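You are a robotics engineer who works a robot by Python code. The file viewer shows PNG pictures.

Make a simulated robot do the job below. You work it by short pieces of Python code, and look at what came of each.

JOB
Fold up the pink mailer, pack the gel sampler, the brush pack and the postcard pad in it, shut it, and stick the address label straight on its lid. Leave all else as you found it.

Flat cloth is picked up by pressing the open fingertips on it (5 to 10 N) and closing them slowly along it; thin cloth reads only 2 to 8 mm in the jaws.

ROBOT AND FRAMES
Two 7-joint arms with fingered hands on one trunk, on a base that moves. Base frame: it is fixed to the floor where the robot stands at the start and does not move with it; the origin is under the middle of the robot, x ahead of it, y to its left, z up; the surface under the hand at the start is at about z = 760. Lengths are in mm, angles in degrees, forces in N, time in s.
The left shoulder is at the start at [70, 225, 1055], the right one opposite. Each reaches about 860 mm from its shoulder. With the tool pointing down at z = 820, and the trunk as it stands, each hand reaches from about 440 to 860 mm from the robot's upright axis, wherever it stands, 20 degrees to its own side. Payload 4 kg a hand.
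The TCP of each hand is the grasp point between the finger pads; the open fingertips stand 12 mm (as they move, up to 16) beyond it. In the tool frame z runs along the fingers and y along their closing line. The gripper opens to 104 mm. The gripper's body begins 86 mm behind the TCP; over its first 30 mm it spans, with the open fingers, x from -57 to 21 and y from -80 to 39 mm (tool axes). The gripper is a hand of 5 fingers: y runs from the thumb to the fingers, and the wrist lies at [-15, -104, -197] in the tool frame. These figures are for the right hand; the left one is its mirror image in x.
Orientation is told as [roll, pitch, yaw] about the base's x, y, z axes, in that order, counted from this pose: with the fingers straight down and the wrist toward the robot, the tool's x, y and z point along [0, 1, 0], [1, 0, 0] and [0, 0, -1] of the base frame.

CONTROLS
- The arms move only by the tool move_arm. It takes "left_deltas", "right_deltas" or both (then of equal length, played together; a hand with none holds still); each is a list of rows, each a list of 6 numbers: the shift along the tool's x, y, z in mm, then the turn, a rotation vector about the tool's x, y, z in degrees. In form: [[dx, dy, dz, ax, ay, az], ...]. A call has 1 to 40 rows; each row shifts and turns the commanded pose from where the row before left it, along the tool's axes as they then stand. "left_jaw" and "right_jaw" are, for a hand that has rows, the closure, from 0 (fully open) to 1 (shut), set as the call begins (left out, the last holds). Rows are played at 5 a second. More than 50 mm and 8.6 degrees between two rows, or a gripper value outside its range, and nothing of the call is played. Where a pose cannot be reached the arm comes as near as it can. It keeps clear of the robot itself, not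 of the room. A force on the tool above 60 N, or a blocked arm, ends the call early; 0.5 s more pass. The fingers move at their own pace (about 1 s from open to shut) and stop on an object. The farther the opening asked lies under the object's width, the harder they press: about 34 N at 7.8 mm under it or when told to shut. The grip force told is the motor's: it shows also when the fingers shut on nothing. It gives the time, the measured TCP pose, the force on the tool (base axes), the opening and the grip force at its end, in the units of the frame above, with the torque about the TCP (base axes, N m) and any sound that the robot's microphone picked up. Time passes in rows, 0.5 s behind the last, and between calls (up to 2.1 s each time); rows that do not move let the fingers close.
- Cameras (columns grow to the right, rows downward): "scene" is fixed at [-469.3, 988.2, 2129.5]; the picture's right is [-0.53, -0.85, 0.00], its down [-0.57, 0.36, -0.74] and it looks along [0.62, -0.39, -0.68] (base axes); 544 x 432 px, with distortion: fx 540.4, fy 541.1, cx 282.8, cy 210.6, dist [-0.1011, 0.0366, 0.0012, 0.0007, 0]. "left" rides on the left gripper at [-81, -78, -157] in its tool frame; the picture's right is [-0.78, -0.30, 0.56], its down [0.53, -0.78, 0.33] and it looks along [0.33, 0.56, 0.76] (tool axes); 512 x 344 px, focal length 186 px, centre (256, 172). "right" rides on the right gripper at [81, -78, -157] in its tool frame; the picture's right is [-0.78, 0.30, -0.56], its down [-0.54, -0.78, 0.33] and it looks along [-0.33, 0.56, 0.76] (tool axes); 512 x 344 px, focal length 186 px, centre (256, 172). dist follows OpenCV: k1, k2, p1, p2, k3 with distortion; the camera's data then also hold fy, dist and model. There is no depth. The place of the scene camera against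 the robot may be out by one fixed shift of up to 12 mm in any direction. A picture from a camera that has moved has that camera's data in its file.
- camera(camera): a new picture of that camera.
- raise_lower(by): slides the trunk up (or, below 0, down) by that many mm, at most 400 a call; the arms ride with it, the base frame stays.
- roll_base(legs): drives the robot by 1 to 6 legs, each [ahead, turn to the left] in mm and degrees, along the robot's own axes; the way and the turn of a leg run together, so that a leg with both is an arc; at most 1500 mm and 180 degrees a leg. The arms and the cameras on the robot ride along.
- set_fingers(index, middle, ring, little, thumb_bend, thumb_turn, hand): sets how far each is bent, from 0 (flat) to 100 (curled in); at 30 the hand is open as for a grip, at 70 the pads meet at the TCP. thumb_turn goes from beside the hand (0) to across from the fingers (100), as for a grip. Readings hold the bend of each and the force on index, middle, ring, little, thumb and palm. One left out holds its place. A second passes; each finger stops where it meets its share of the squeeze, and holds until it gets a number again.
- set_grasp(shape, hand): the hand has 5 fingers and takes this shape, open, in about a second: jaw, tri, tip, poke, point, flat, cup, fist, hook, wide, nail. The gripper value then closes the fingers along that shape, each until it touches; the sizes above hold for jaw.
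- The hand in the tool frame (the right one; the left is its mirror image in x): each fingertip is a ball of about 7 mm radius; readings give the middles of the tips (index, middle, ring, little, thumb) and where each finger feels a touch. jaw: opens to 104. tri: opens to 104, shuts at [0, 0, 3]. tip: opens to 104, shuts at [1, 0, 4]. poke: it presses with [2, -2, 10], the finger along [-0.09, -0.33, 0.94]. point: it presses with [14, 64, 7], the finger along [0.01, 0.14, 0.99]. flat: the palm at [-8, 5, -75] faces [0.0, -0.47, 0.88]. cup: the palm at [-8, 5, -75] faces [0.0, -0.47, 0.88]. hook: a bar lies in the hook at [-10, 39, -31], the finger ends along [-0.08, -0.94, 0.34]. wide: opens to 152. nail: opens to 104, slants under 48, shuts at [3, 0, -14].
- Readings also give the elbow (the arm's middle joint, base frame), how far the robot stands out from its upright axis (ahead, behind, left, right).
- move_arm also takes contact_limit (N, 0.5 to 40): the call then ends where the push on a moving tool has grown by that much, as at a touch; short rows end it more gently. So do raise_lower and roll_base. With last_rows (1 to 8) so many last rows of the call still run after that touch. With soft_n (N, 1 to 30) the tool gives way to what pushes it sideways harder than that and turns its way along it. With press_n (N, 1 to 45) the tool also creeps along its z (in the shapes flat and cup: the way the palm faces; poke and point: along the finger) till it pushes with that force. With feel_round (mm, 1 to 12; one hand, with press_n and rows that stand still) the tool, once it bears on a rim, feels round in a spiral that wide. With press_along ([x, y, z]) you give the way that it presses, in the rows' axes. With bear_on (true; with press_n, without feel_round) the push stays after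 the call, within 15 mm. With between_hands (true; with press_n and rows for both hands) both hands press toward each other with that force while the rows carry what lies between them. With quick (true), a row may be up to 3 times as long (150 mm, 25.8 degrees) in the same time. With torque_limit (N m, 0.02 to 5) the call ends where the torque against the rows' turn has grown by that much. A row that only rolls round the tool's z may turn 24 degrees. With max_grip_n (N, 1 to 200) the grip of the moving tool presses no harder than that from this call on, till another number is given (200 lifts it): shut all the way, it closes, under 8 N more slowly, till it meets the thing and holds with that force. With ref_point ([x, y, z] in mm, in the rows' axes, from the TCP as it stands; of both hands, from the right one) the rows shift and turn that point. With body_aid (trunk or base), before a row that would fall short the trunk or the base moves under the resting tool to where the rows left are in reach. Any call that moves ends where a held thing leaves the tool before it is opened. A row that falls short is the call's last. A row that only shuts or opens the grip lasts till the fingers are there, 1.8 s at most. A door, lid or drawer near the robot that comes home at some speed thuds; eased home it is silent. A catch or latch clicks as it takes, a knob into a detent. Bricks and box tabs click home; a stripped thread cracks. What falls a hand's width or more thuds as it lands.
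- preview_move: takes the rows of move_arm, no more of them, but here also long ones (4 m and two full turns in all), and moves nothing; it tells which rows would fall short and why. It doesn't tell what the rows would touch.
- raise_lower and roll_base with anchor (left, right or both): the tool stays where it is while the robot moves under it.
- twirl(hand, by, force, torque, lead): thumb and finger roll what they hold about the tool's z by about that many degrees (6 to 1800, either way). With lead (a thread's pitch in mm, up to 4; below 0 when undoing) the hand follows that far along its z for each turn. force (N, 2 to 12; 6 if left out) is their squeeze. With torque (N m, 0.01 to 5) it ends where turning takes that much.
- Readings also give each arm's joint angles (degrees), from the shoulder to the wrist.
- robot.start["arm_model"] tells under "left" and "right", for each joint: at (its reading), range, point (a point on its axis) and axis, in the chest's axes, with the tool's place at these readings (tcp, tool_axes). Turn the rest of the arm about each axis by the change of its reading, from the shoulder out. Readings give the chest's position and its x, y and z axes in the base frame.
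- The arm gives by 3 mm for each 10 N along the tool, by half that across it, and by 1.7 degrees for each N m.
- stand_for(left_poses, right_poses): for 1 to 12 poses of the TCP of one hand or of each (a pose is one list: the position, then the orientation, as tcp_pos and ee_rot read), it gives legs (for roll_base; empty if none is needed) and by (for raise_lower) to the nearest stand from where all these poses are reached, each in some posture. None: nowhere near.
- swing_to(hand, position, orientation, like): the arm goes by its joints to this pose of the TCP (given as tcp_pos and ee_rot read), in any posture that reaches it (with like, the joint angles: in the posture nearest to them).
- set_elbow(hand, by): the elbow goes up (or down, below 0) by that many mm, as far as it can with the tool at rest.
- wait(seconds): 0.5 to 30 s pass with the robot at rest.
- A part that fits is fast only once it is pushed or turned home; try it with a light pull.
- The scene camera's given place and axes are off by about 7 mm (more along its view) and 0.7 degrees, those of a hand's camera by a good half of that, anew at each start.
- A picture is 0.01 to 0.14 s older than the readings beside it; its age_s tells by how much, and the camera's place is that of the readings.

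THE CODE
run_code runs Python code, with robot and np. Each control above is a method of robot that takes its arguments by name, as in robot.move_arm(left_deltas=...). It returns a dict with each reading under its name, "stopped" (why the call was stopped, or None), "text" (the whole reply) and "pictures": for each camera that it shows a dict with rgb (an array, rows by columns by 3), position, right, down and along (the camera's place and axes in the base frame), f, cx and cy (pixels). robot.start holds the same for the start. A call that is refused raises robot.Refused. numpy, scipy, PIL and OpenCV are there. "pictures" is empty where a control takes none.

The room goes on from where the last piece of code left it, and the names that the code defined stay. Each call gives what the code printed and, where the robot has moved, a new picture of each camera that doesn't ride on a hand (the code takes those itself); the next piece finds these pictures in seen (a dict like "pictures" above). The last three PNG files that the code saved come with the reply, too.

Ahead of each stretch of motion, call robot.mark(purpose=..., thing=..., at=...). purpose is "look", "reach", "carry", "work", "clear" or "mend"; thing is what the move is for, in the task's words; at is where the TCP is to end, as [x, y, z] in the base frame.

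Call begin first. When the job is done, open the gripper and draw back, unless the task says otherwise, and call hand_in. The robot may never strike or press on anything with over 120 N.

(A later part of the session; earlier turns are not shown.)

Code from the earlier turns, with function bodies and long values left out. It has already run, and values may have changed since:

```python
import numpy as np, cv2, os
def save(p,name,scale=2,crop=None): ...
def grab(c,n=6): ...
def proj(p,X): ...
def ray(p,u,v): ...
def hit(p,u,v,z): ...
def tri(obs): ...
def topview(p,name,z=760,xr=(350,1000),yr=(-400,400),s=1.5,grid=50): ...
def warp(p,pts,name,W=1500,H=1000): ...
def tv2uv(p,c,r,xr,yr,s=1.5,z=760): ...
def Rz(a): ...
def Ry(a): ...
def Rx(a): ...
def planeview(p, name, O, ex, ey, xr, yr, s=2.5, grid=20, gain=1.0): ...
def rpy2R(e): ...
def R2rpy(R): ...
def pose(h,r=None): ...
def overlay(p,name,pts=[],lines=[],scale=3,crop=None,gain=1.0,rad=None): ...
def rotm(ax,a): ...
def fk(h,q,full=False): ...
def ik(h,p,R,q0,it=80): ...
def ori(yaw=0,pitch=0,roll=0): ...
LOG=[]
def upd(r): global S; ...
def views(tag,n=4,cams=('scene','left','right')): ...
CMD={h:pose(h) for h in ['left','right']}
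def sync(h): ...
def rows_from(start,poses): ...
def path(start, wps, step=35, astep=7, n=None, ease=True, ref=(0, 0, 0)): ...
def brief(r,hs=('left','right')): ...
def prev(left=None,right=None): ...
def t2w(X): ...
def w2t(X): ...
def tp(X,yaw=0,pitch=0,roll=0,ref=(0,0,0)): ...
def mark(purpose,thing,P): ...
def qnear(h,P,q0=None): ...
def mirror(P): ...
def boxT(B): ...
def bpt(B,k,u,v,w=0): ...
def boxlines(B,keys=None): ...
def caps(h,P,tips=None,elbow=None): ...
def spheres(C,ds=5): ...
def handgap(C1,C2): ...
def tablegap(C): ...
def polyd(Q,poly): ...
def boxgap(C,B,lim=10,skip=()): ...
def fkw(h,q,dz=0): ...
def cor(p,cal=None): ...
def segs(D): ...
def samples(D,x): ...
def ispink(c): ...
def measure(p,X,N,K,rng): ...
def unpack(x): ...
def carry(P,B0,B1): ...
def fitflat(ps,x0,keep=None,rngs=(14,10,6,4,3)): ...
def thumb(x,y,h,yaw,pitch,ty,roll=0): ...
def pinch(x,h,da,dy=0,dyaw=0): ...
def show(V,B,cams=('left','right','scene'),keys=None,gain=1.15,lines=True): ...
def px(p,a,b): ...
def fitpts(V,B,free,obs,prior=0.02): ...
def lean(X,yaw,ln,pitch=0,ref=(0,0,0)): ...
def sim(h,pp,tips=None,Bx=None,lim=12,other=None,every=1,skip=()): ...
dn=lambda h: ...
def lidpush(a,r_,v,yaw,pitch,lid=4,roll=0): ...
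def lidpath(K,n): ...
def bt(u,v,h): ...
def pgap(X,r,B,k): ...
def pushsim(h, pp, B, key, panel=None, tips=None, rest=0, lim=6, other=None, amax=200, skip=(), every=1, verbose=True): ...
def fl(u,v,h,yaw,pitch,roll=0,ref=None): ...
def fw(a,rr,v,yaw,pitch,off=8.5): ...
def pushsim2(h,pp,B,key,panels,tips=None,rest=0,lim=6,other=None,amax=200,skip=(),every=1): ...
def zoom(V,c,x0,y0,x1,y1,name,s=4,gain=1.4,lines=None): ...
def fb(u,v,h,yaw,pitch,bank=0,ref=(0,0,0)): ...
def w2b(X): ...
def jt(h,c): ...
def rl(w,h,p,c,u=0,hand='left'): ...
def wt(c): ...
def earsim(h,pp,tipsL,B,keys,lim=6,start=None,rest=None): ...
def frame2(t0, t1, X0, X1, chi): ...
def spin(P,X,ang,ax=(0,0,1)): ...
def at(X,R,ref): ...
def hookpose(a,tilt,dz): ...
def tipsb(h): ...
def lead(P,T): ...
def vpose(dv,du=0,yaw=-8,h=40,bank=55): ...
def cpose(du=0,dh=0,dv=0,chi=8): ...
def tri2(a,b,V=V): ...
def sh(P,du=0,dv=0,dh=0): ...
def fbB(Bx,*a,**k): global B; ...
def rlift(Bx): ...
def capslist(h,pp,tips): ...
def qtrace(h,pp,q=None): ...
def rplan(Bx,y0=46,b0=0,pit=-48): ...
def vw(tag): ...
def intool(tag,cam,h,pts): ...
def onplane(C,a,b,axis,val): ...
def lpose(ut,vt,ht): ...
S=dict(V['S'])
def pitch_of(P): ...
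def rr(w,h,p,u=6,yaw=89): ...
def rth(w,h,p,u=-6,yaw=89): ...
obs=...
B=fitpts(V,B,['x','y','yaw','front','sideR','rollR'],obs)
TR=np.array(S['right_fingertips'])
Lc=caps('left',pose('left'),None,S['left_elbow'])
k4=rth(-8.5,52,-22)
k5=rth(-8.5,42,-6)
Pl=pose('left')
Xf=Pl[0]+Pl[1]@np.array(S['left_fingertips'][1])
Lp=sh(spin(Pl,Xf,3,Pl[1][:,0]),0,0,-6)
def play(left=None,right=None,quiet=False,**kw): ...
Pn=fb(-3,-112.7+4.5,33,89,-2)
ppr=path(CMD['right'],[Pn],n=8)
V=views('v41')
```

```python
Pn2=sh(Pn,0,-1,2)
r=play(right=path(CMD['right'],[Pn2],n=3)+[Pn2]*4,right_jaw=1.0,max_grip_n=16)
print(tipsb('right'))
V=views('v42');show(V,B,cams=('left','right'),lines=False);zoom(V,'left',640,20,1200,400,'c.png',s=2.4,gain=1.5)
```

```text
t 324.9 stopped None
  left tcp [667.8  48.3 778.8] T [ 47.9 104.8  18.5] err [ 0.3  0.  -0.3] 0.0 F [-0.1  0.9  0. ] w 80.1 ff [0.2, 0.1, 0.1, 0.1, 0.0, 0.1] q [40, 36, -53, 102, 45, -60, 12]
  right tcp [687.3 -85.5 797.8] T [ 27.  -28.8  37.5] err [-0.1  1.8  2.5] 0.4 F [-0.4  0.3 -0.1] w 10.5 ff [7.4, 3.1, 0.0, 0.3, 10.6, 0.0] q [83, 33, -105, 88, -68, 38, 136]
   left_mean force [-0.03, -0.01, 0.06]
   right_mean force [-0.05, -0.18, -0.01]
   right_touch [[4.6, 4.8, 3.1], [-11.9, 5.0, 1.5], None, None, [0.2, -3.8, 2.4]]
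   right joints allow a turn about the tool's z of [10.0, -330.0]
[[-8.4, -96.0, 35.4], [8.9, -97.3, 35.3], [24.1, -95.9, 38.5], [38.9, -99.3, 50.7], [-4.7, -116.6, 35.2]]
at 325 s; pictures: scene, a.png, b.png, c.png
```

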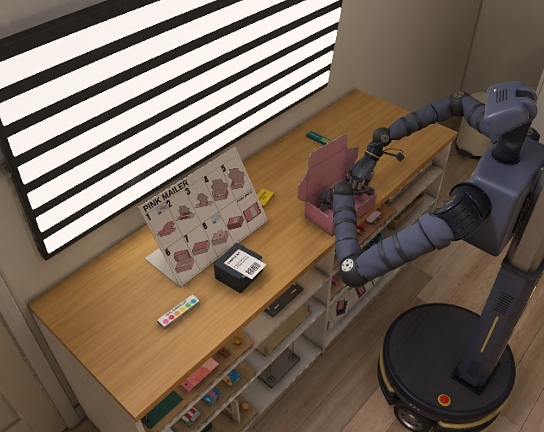

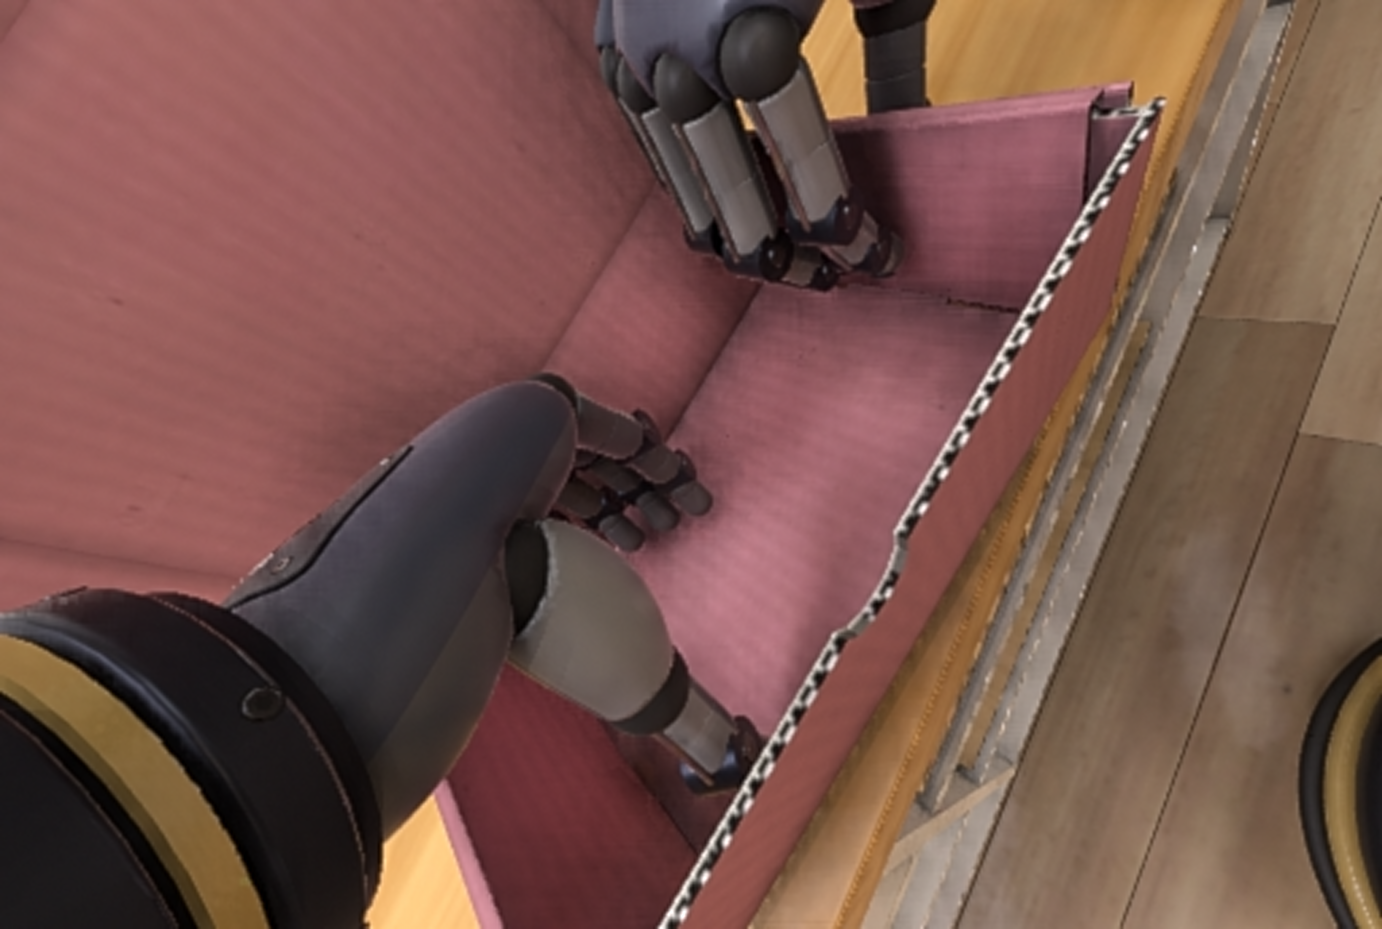

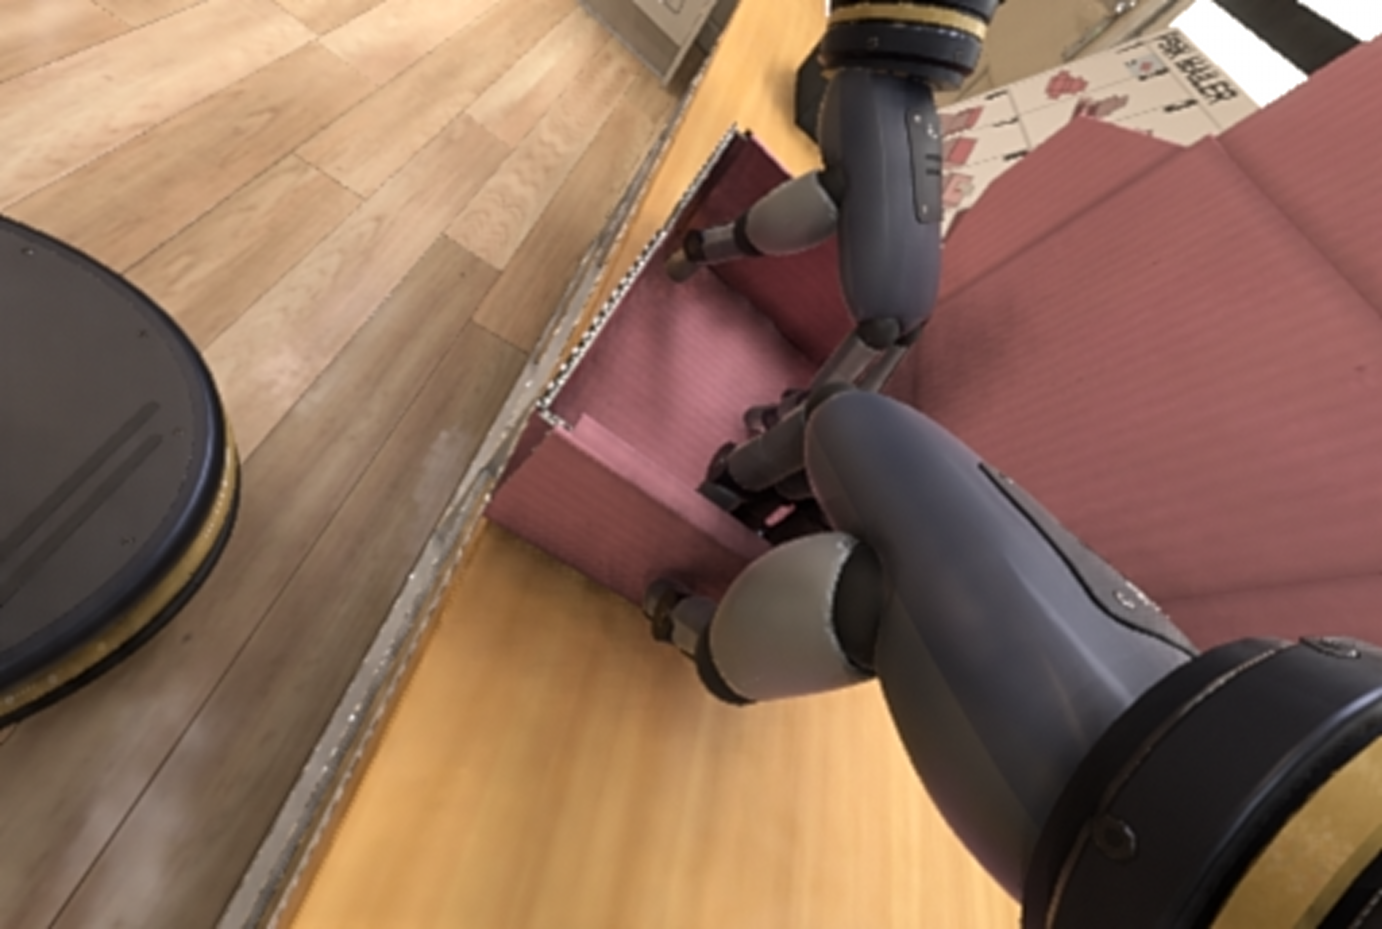

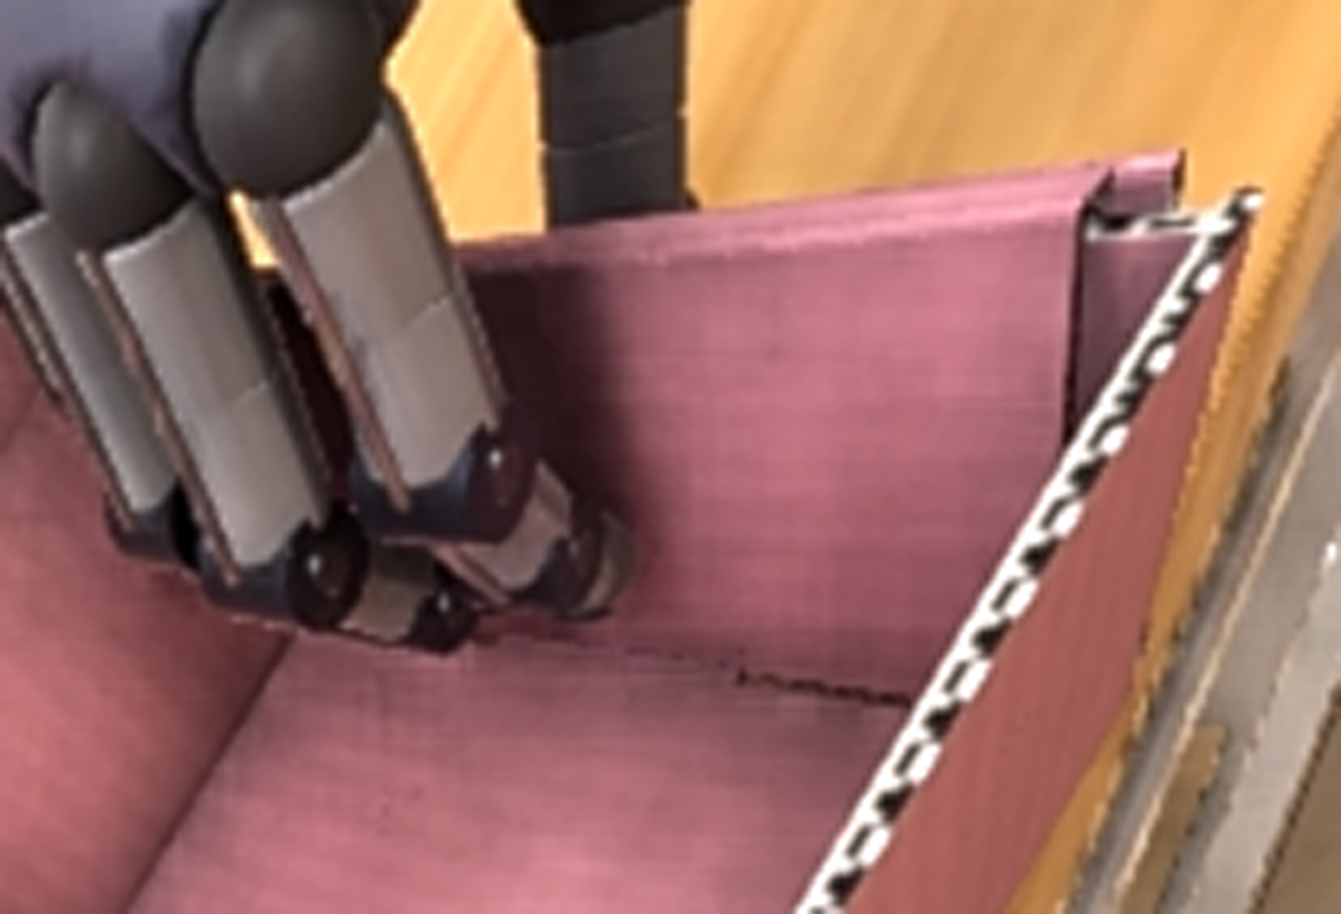

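```python
Pn3=sh(Pn2,0,0,-12)
mark('work','pink mailer right inner wall',Pn3)
r=play(right=path(CMD['right'],[Pn3],n=5)+[Pn3]*2)
print(tipsb('right'))
V=views('v43');show(V,B,cams=('left',),lines=False);zoom(V,'left',640,20,1200,400,'c.png',s=2.4,gain=1.5)
```

```text
t 326.6 stopped None
  left tcp [667.4  48.2 779.5] T [ 47.5 104.8  19.2] err [-0.1  0.   0.4] 0.1 F [-0.3 -0.3  0.7] w 80.1 ff [0.0, 0.0, 0.0, 0.0, 0.0, 0.1] q [40, 36, -53, 102, 45, -60, 12]
  right tcp [687.8 -85.  794.4] T [ 27.6 -28.4  34.1] err [ 0.5  2.1 11.1] 0.5 F [-2.6 -4.4 14.2] w 11.0 ff [7.9, 3.6, 0.0, 0.2, 16.1, 0.0] q [82, 32, -105, 88, -68, 38, 136]
   left_mean force [-0.14, -0.2, -0.05]
   right_mean force [-0.51, -2.93, 13.68]
   right_touch [[5.4, 4.9, 2.7], [-10.9, 3.8, 1.9], None, None, [-0.7, -4.9, 2.3]]
   right joints allow a turn about the tool's z of [10.0, -340.0]
[[-6.8, -98.5, 32.1], [9.0, -98.3, 32.8], [24.7, -96.3, 35.5], [39.5, -99.0, 47.5], [-3.0, -117.4, 32.2]]
at 327 s; pictures: scene, a.png, c.png
```

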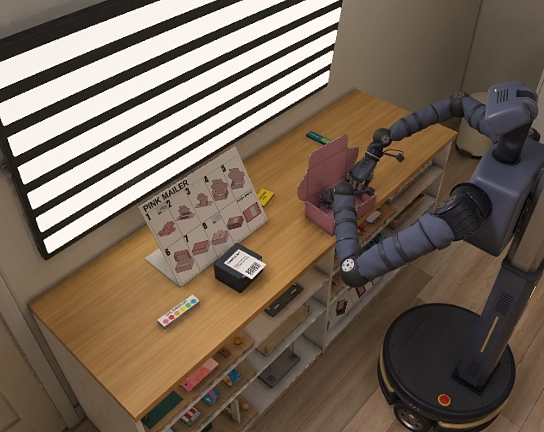

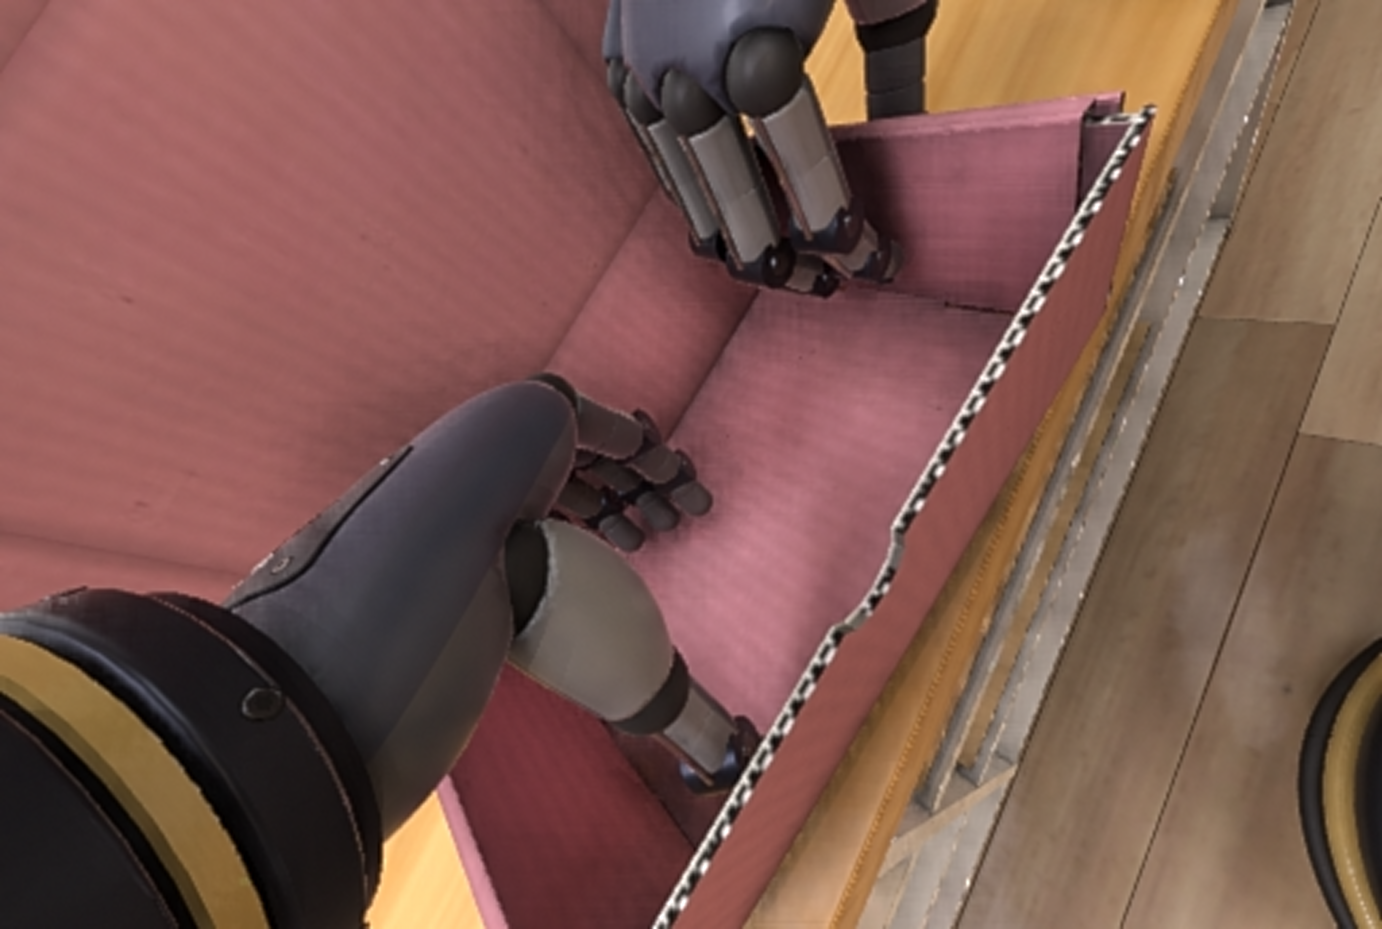

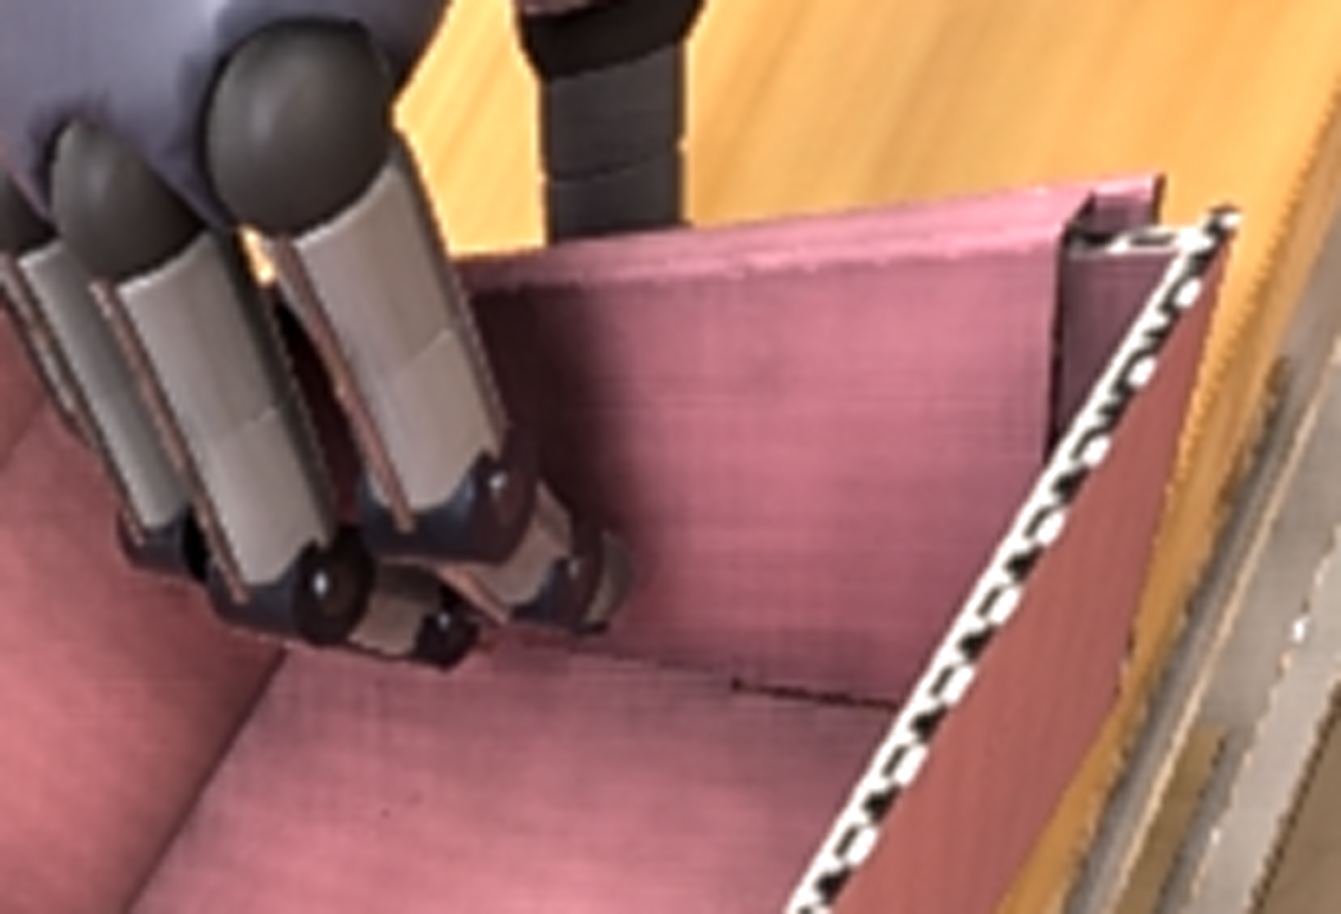

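```python
idx=[i for i,l in enumerate(LOG) if 'heard' in l];print(idx)
for i in range(idx[0]-4,idx[0]+1):
    l=LOG[i]
    if 'time' not in l: continue
    print(i,l['time'],l.get('heard'))
    for h in ('left','right'):
        print('  ',h,l[h+'_shape'],np.round(w2t(np.array(l[h+'_tcp_pos']))),l[h+'_ee_rot'],l[h+'_width'],l[h+'_bend'],l[h+'_finger forces'],l[h+'_contact_force'],l[h+'_fingertips'][0],l[h+'_touch'][0])
show(V,B,cams=('left','right','scene'),lines=False)
```

```text
[87]
83 239.0 None
   left jaw [ 20. 113.  16.] [0.0, -0.3, -75.9] 8.9 [66.0, 67.0, 67.0, 69.0, 70.0, 100.0] [16.8, 9.4, 3.9, 0.7, 29.2, 0.1] [3.3, -0.9, 4.9] [-6.0, 14.2, 3.2] [-5.8, 8.8, 3.1]
   right wide [-30. 106.  76.] [5.6, -47.9, 19.6] 11.1 [70.0, 65.0, 65.0, 65.0, 66.0, 100.0] [8.9, 0.0, 0.0, 0.0, 4.6, 0.0] [-8.2, -1.1, 9.7] [3.5, 8.7, 2.9] [0.2, 9.1, 9.3]
84 240.3 None
   left jaw [ 19. 113.  16.] [-0.3, -0.2, -75.7] 8.9 [66.0, 67.0, 68.0, 70.0, 70.0, 100.0] [16.9, 9.0, 3.9, 0.3, 29.4, 0.0] [1.9, -0.8, 5.6] [-6.0, 14.2, 3.2] [-6.0, 10.5, 2.3]
   right wide [-27.  99.  76.] [5.1, -47.3, 19.7] 24.1 [61.0, 62.0, 61.0, 61.0, 60.0, 100.0] [0.0, 0.0, 0.0, 0.1, 0.1, 0.1] [-1.5, -0.4, 1.0] [5.8, 17.7, 4.0] None
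85 241.8 None
   left jaw [ 19. 113.  16.] [-0.1, -0.3, -75.8] 9.3 [66.0, 67.0, 68.0, 70.0, 70.0, 100.0] [16.4, 9.6, 3.8, 0.5, 29.4, 0.0] [3.7, 1.4, 5.1] [-6.7, 12.7, 3.6] [-6.1, 9.9, 3.8]
   right wide [-26.  95.  67.] [5.8, -48.4, 19.1] 24.3 [57.0, 61.0, 61.0, 61.0, 60.0, 100.0] [12.6, 0.1, 0.0, 0.0, 0.0, 0.1] [-5.0, -4.9, 12.7] [5.0, 24.1, 5.0] [9.3, 24.3, 10.3]
86 243.5 None
   left jaw [ 21. 115.  16.] [0.0, -0.3, -75.6] 9.4 [66.0, 67.0, 68.0, 70.0, 70.0, 100.0] [16.2, 9.5, 3.6, 0.1, 29.6, 0.1] [3.2, 1.5, 4.1] [-6.7, 12.7, 3.6] [-6.9, 9.3, 3.1]
   right wide [-28.  97.  65.] [6.0, -48.5, 18.9] 26.3 [56.0, 60.0, 61.0, 61.0, 61.0, 100.0] [15.4, 0.0, 0.0, 0.1, 0.0, 0.0] [-5.1, -5.4, 15.3] [7.3, 24.3, 4.2] [8.9, 25.0, 10.9]
87 245.5 click, click
Traceback (most recent call last):
  File "code205", line 7, in <module>
    print('  ',h,l[h+'_shape'],np.round(w2t(np.array(l[h+'_tcp_pos']))),l[h+'_ee_rot'],l[h+'_width'],l[h+'_bend'],l[h+'_finger forces'],l[h+'_contact_force'],l[h+'_fingertips'][0],l[h+'_touch'][0])
                                                                                                                                                                                    ~^^^^^^^^^^^^
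KeyError: 'left_touch'
at 327 s; pictures: none, as the robot has not moved
```

```python
show(V,B,cams=('left','right','scene'),lines=False)
```

```text
at 327 s; pictures: a.png, b.png, c.png
```

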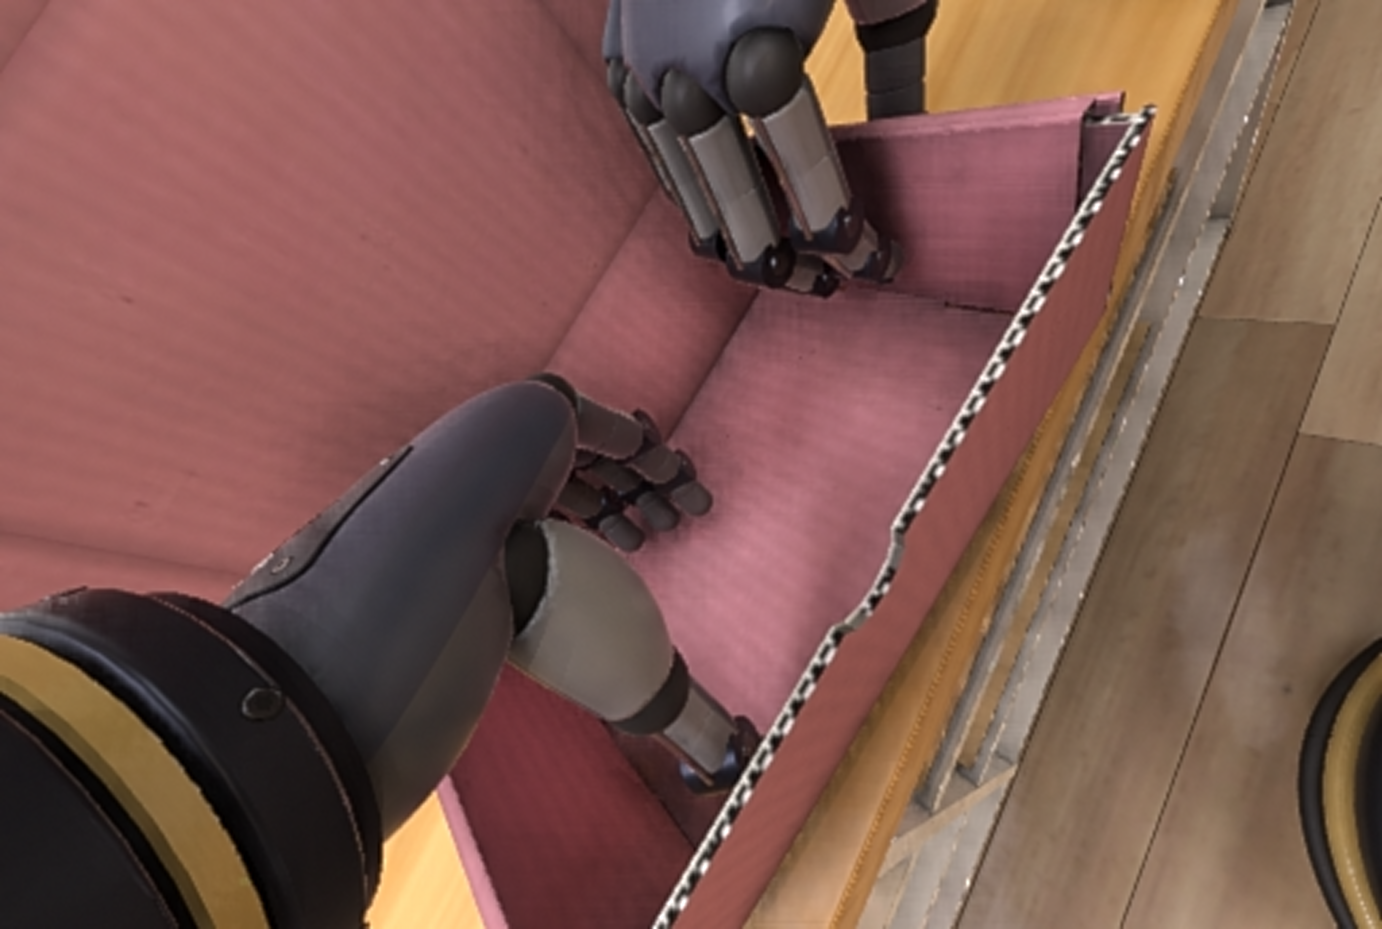

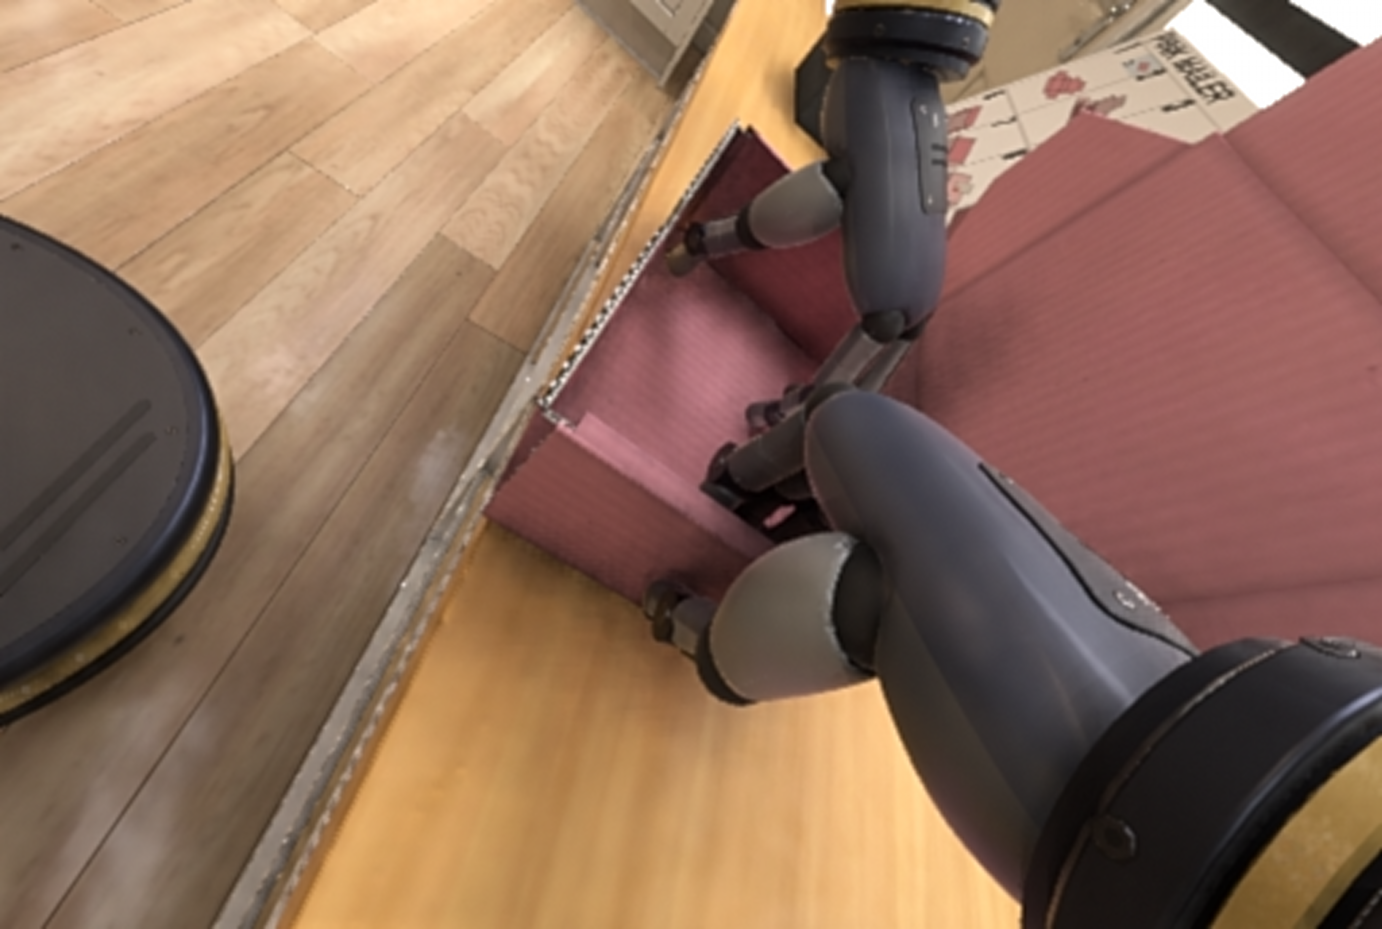

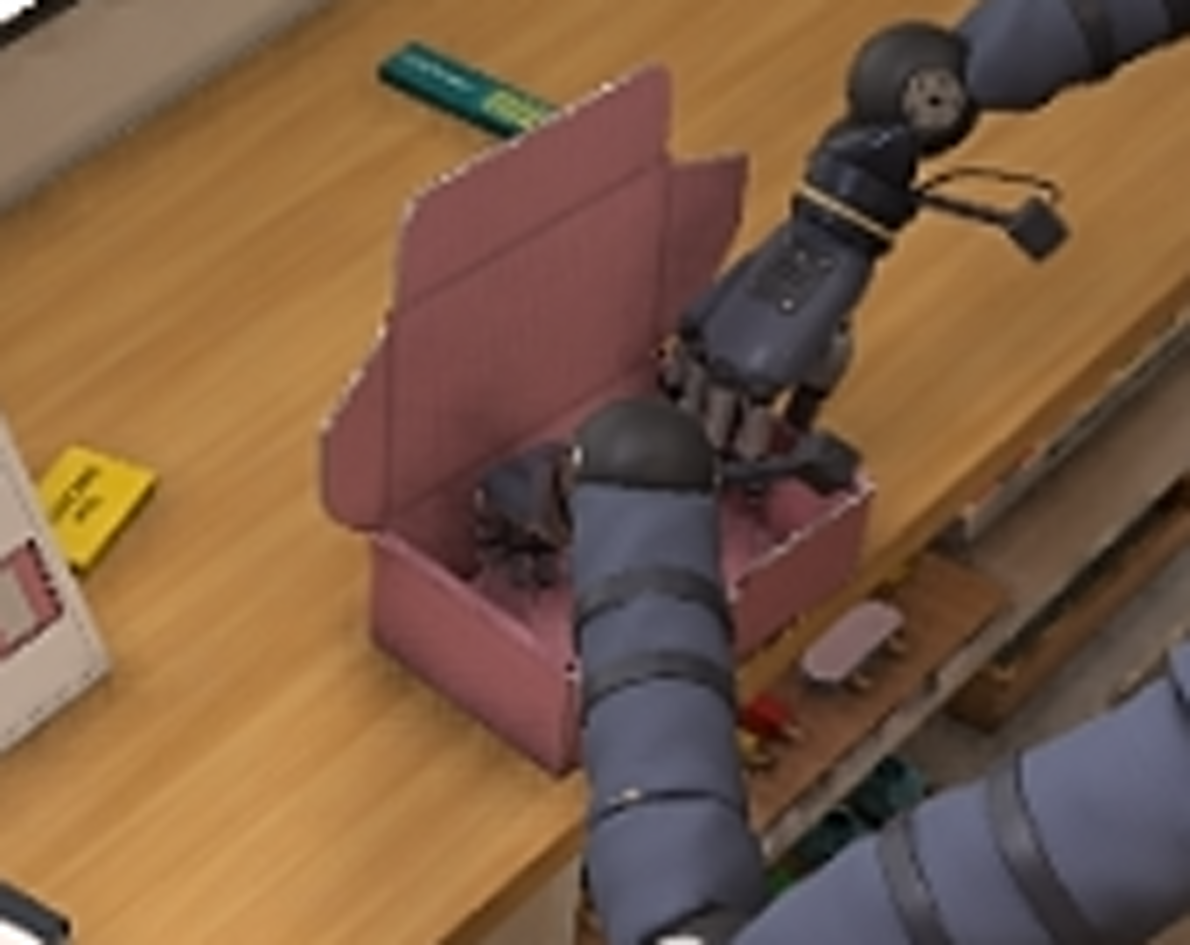

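```python
obs=[('left','front',-142.4,-109.8,1151,108),('left','sideR',-70.3,-186,1122,95),('left','spineR',-66,-192.5,1084,116),
('right','front',-142.4,-109.8,541,402),('right','front',-142.4,109.8,738,124),('right','sideR',-70.3,-112.7,486,513),('right','sideR',-70.3,-186,556,424),('right','spineR',-66,-192.5,586,416),('right','lid',275.5,102,1219,135),
('scene','base',-69,112.7,560,775),('scene','base',69,112.7,372,635),('scene','front',-142.4,-109.8,871,488),('scene','lid',275.5,-102,670,160),('scene','lid',275.5,102,390,312)]
B=fitpts(V,B,['x','y','yaw','front','back','lid','sideR','rollR'],obs)
print('tri ridge',np.round(w2b(tri2((1084,116),(586,416),V)[0] if isinstance(tri2((1084,116),(586,416),V),tuple) else tri2((1084,116),(586,416),V)),1))
print(tipsb('right'),tipsb('left'))
LT=np.array(S['left_fingertips']);print(LT)
Rc=caps('right',pose('right'),None,S['right_elbow'])
RG=fb(-50,-106.3,84,4,-32,ref=LT[0])
m1=sh(pose('left'),3,-3,72)
m2=fb(-25,-45,125,-18,-16,ref=LT[0])
m3=sh(RG,-3,4,26)
m4=sh(RG,0,0,8)
ppl=path(CMD['left'],[m1,m2,m3,m4],step=28,astep=7,ref=LT[0])
sim('left',ppl+[RG],LT,B,lim=10,other=Rc)
show(V,B,cams=('left','right'))
```

```text
{'x': 44.2, 'y': 77.4, 'yaw': -7.4, 'front': 83.8, 'back': 80.6, 'lid': 10.6, 'sideR': 89.3, 'rollR': 168.7} res [-0.6, -1.6, -1.1, -1.5, -1.6, -0.1, -0.4, -1.4, 1.1, -3.1, -2.0, -1.8, -0.1, -0.2, -1.5, -0.4, -0.2, -0.0, -0.2, -0.5, 0.1, -0.3, 0.5, -0.7, 0.2, -1.1, -0.1, -0.1]
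tri ridge [ -66.1 -107.2   75.1]
[[-7.5, -98.8, 32.1], [8.3, -97.7, 32.8], [23.9, -94.8, 35.5], [38.8, -96.6, 47.5], [-2.6, -117.4, 32.2]] [[19.3, 8.1, 15.6], [31.8, 21.4, 14.7], [37.7, 37.4, 20.8], [45.8, 48.6, 32.5], [-56.3, 63.5, 17.7]]
[[ -6.5  26.6   5. ]
 [ 11.3  30.3   6.1]
 [ 28.1  27.3  -0.2]
 [ 41.9  29.  -11.8]
 [  1.4 -66.6  -2. ]]
0 [ 49 104  31] [ 42  36 -53 103  46 -62  12] e0 tab 19.2 f1 front/thumb:9.7 hands 57.8 f0p f2p
1 [ 50 104  54] [ 44  36 -52 104  48 -64  14] e0 tab 41.9 f1  hands 59.8 f0p f2p
2 [ 50 102  78] [ 47  37 -52 106  49 -67  15] e0 tab 65.9 f1  hands 63.6 f0 f2p
3 [ 49 100  95] [ 48  37 -52 108  49 -68  18] e0 tab 83.7 f1  hands 64.8 f0 f2p
4 [ 34  89 109] [ 46  38 -52 115  42 -69  27] e0 tab 94.2 thumb  hands 58.6 f0 f1p
5 [ 11  71 119] [ 44  37 -54 122  32 -72  37] e0 tab 100.5 thumb  hands 42.7 f0 palm
6 [ -7  54 123] [ 42  35 -56 127  21 -75  45] e0 tab 102.9 thumb  hands 28.3 f0 palm
7 [-19  38 120] [ 39  31 -59 130   9 -80  51] e0 tab 101.1 thumb  hands 18.7 f0 palm
8 [-30  22 116] [ 36  26 -63 131  -4 -85  56] e0 tab 99.1 thumb  hands 14 f0 palm
9 [-39   7 111] [ 32  21 -66 130 -16 -89  58] e0 tab 96.1 thumb  hands 15.5 f0 palm
10 [-45  -5 104] [ 27  16 -68 127 -28 -90  60] e0 tab 90.8 thumb  hands 16.8 f1 palm
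11 [-46 -11  94] [ 23  14 -67 124 -35 -88  60] e0 tab 82.5 thumb  hands 16.8 f1 palm
12 [-44 -14  82] [ 20  13 -66 123 -37 -85  59] e0 tab 73.7 thumb spineR/f0:7.8 innerR/f0:8.6 hands 17.2 f1 palm
13 [-44 -14  74] [ 18  13 -65 122 -38 -83  59] e0 tab 69.2 thumb earFR/f0:4.1 sideR/f0:4.6 spineR/f0:-0.2 innerR/f0:0.6 hands 19.3 f1 palm
at 327 s; pictures: a.png, b.png
```

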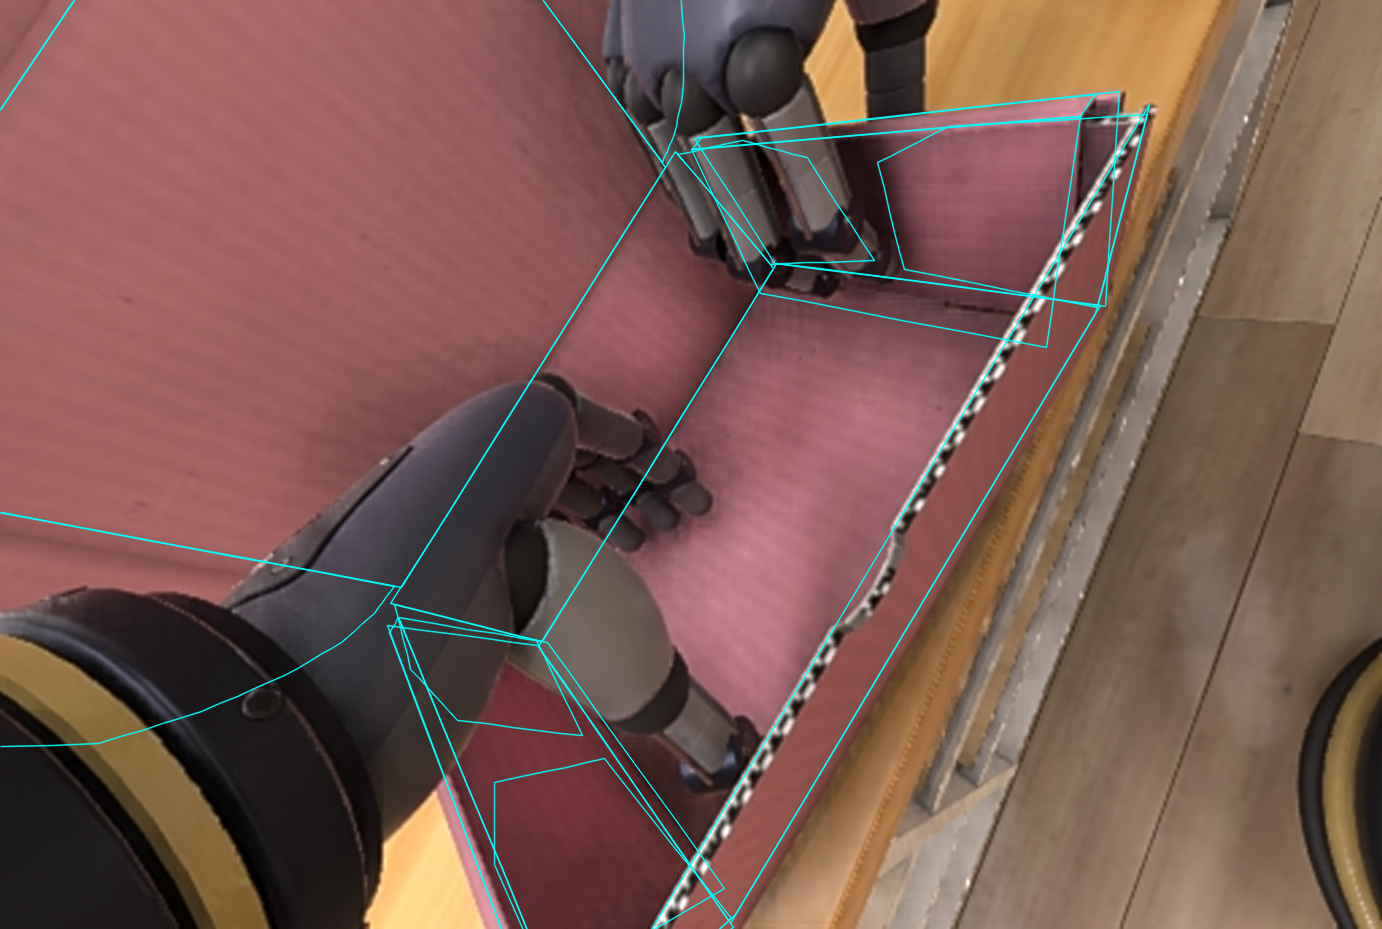

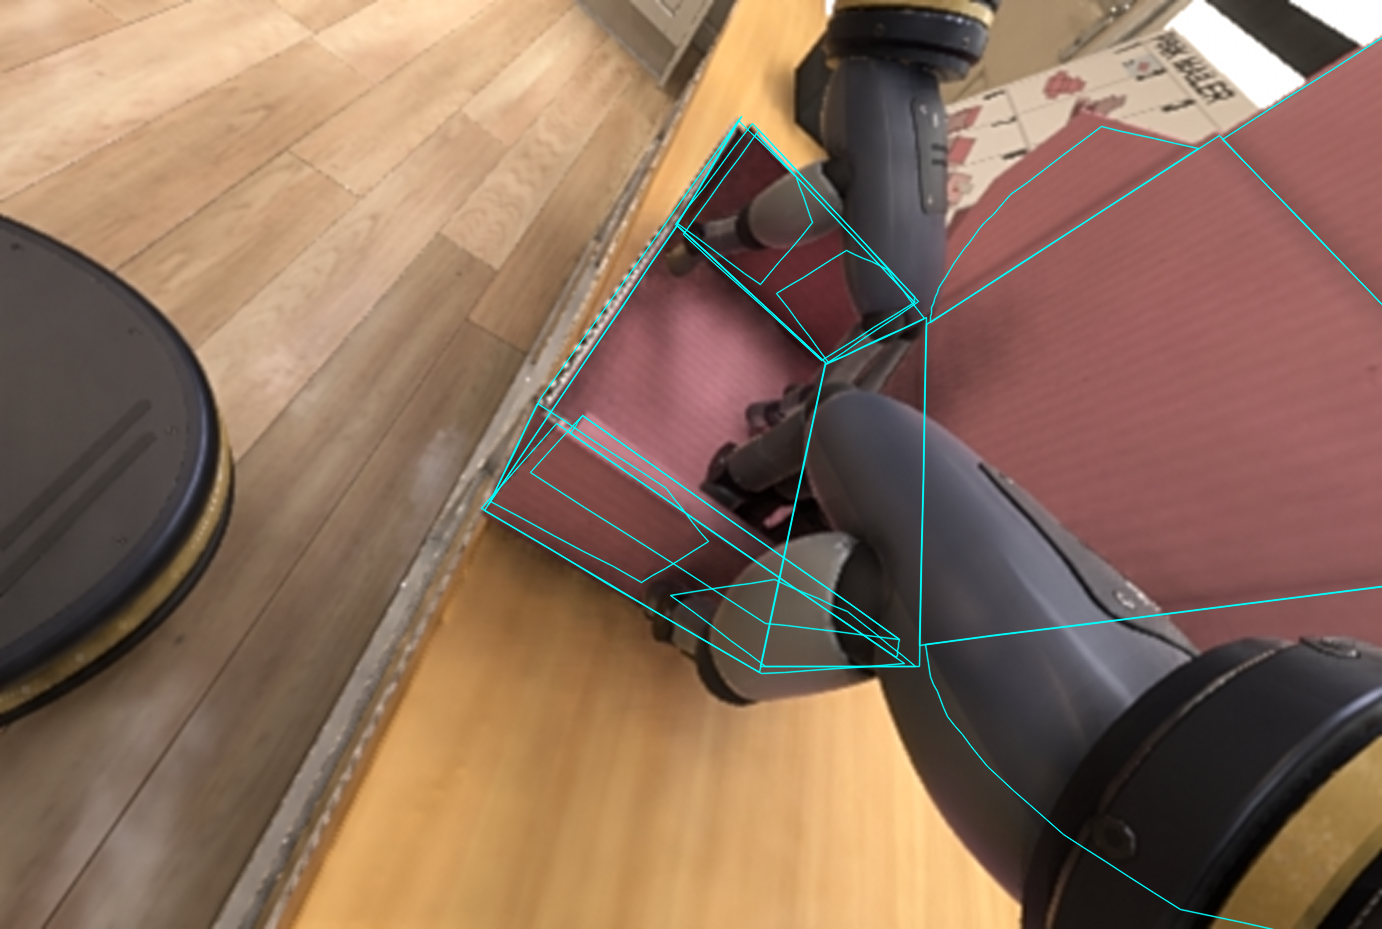

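```python
B['rollR']=180
print([ (j['range']) for j in robot.start['arm_model']['left']['joints']] if 'joints' in robot.start['arm_model']['left'] else robot.start['arm_model']['left'])
RG=fb(-49,-106,83,-3,-42,ref=LT[0])
m1=sh(pose('left'),4,-3,74)
m2=fb(-32,-40,130,-20,-20,ref=LT[0])
m3=sh(RG,-5,5,28)
m4=sh(RG,0,0,8)
ppl=path(CMD['left'],[m1,m2,m3,m4],step=28,astep=7,ref=LT[0])
sim('left',ppl+[RG],LT,B,lim=10,other=Rc)
prev(left=ppl)
```

```text
{'at': [18.76, 82.1, 17.5, 116.53, 82.89, -92.54, 23.94], 'range': [[-66.0, 170.0], [-23.0, 147.0], [-147.0, 147.0], [2.0, 144.0], [-164.0, 164.0], [-115.0, 115.0], [-172.0, 172.0]], 'point': [[69.8, 154.8, 0.1], [69.8, 224.8, 0.1], [74.2, 322.9, -12.8], [100.6, 552.5, -31.0], [178.2, 530.4, 30.0], [326.3, 444.9, 153.3], [359.4, 444.9, 109.4]], 'axis': [[0.0, -1.0, -0.0002], [0.9468, -0.0001, 0.3218], [-0.0442, -0.9905, 0.13], [0.5888, -0.131, -0.7976], [-0.7024, 0.4055, -0.585], [-0.324, -0.9139, -0.2444], [-0.602, -0.0001, 0.7985]], 'slides': [False, False, False, False, False, False, False], 'tcp': [430.8, 429.9, -43.9], 'tool_axes': [[0.0, 1.0, 0.0001], [1.0, 0.0, 0.0002], [0.0002, 0.0001, -1.0]]}
0 [ 49 104  31] [ 42  36 -53 103  46 -62  12] e0 tab 19.5 f1  hands 57.7 f0p f2p
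1 [ 51 103  54] [ 44  36 -52 104  48 -64  13] e0 tab 42.6 f1  hands 59.9 f0p f2p
2 [ 51 102  79] [ 47  37 -52 106  50 -67  15] e0 tab 67.3 f1  hands 63.8 f0 f2p
3 [ 50 100  97] [ 48  37 -52 108  49 -68  17] e0 tab 86.2 f1  hands 65.6 f0 f2p
4 [ 31  91 112] [ 45  39 -52 116  42 -67  26] e0 tab 95.3 thumb  hands 61 f0 f1p
5 [  5  76 123] [ 42  40 -52 125  31 -68  36] e0 tab 101.1 thumb  hands 47.1 f0 palm
6 [-13  60 126] [ 37  38 -53 130  19 -70  44] e0 tab 102.4 thumb  hands 36.1 f0 palm
7 [-23  44 122] [ 33  34 -56 132   4 -72  49] e0 tab 97.6 thumb  hands 26.4 f0 palm
8 [-32  27 117] [ 28  30 -59 133 -10 -73  52] e0 tab 91.8 thumb  hands 19.7 f0 palm
9 [-39  11 110] [ 23  25 -62 131 -25 -73  55] e0 tab 84.6 thumb  hands 18.4 f0 palm
10 [-43  -2 101] [ 17  21 -64 127 -39 -71  59] e0 tab 75.4 thumb  hands 16.7 f1 palm
11 [-43  -8  88] [ 15  20 -64 124 -45 -69  62] e0 tab 64.7 thumb  hands 15 f1 palm
12 [-40 -11  77] [ 14  19 -64 122 -46 -67  63] e0 tab 55.6 thumb spineR/f0:7.5 innerR/f0:8.4 hands 15.3 f1 palm
13 [-40 -11  69] [ 12  19 -63 121 -47 -65  64] e0 tab 51.6 thumb earFR/f0:3.3 sideR/f0:4.1 spineR/f0:-0.5 innerR/f0:0.4 hands 17.6 f1 f0p
preview 13 rows: every row is in reach
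left fingertips at the last pose, as now bent (base frame): [[642.0, -91.0, 851.0], [643.0, -74.0, 852.0], [635.0, -58.0, 855.0], [627.0, -44.0, 865.0], [567.0, -93.0, 794.0]]
at 327 s; pictures: scene
```

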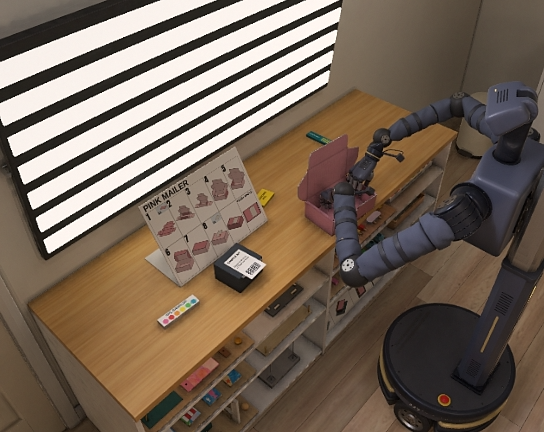

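```python
mark('reach','pink mailer right inner wall',m4)
r=play(left=ppl)
print(tipsb('left'))
V=views('v44');show(V,B,cams=('left','right'),keys=['sideR','spineR','front'])
```

```text
t 329.7 stopped None
  left tcp [617.7 -88.9 838. ] T [-40.5 -11.4  77.7] err [-0.9 -0.6  0.8] 0.4 F [ 0.1 -0.3  0.9] w 80.0 ff [0.0, 0.0, 0.0, 0.0, 0.1, 0.0] q [13, 19, -63, 123, -46, -67, 62]
  right tcp [687.2 -85.6 792. ] T [ 26.9 -28.8  31.7] err [-0.2  1.7  8.7] 0.8 F [-1.6 -1.7 13.1] w 10.3 ff [8.5, 3.3, 0.1, 0.0, 13.5, 0.0] q [82, 32, -105, 88, -68, 37, 136]
   right_touch [[6.4, 4.3, 3.7], [-10.8, 3.7, 2.3], None, None, [-0.6, -5.0, 1.9]]
   left joints allow a turn about the tool's z of [240.0, -50.0]
[[-49.8, -106.9, 91.7], [-45.3, -89.3, 93.4], [-50.8, -72.2, 96.2], [-56.4, -58.1, 106.0], [-123.3, -94.5, 34.8]]
at 330 s; pictures: scene, a.png, b.png
```

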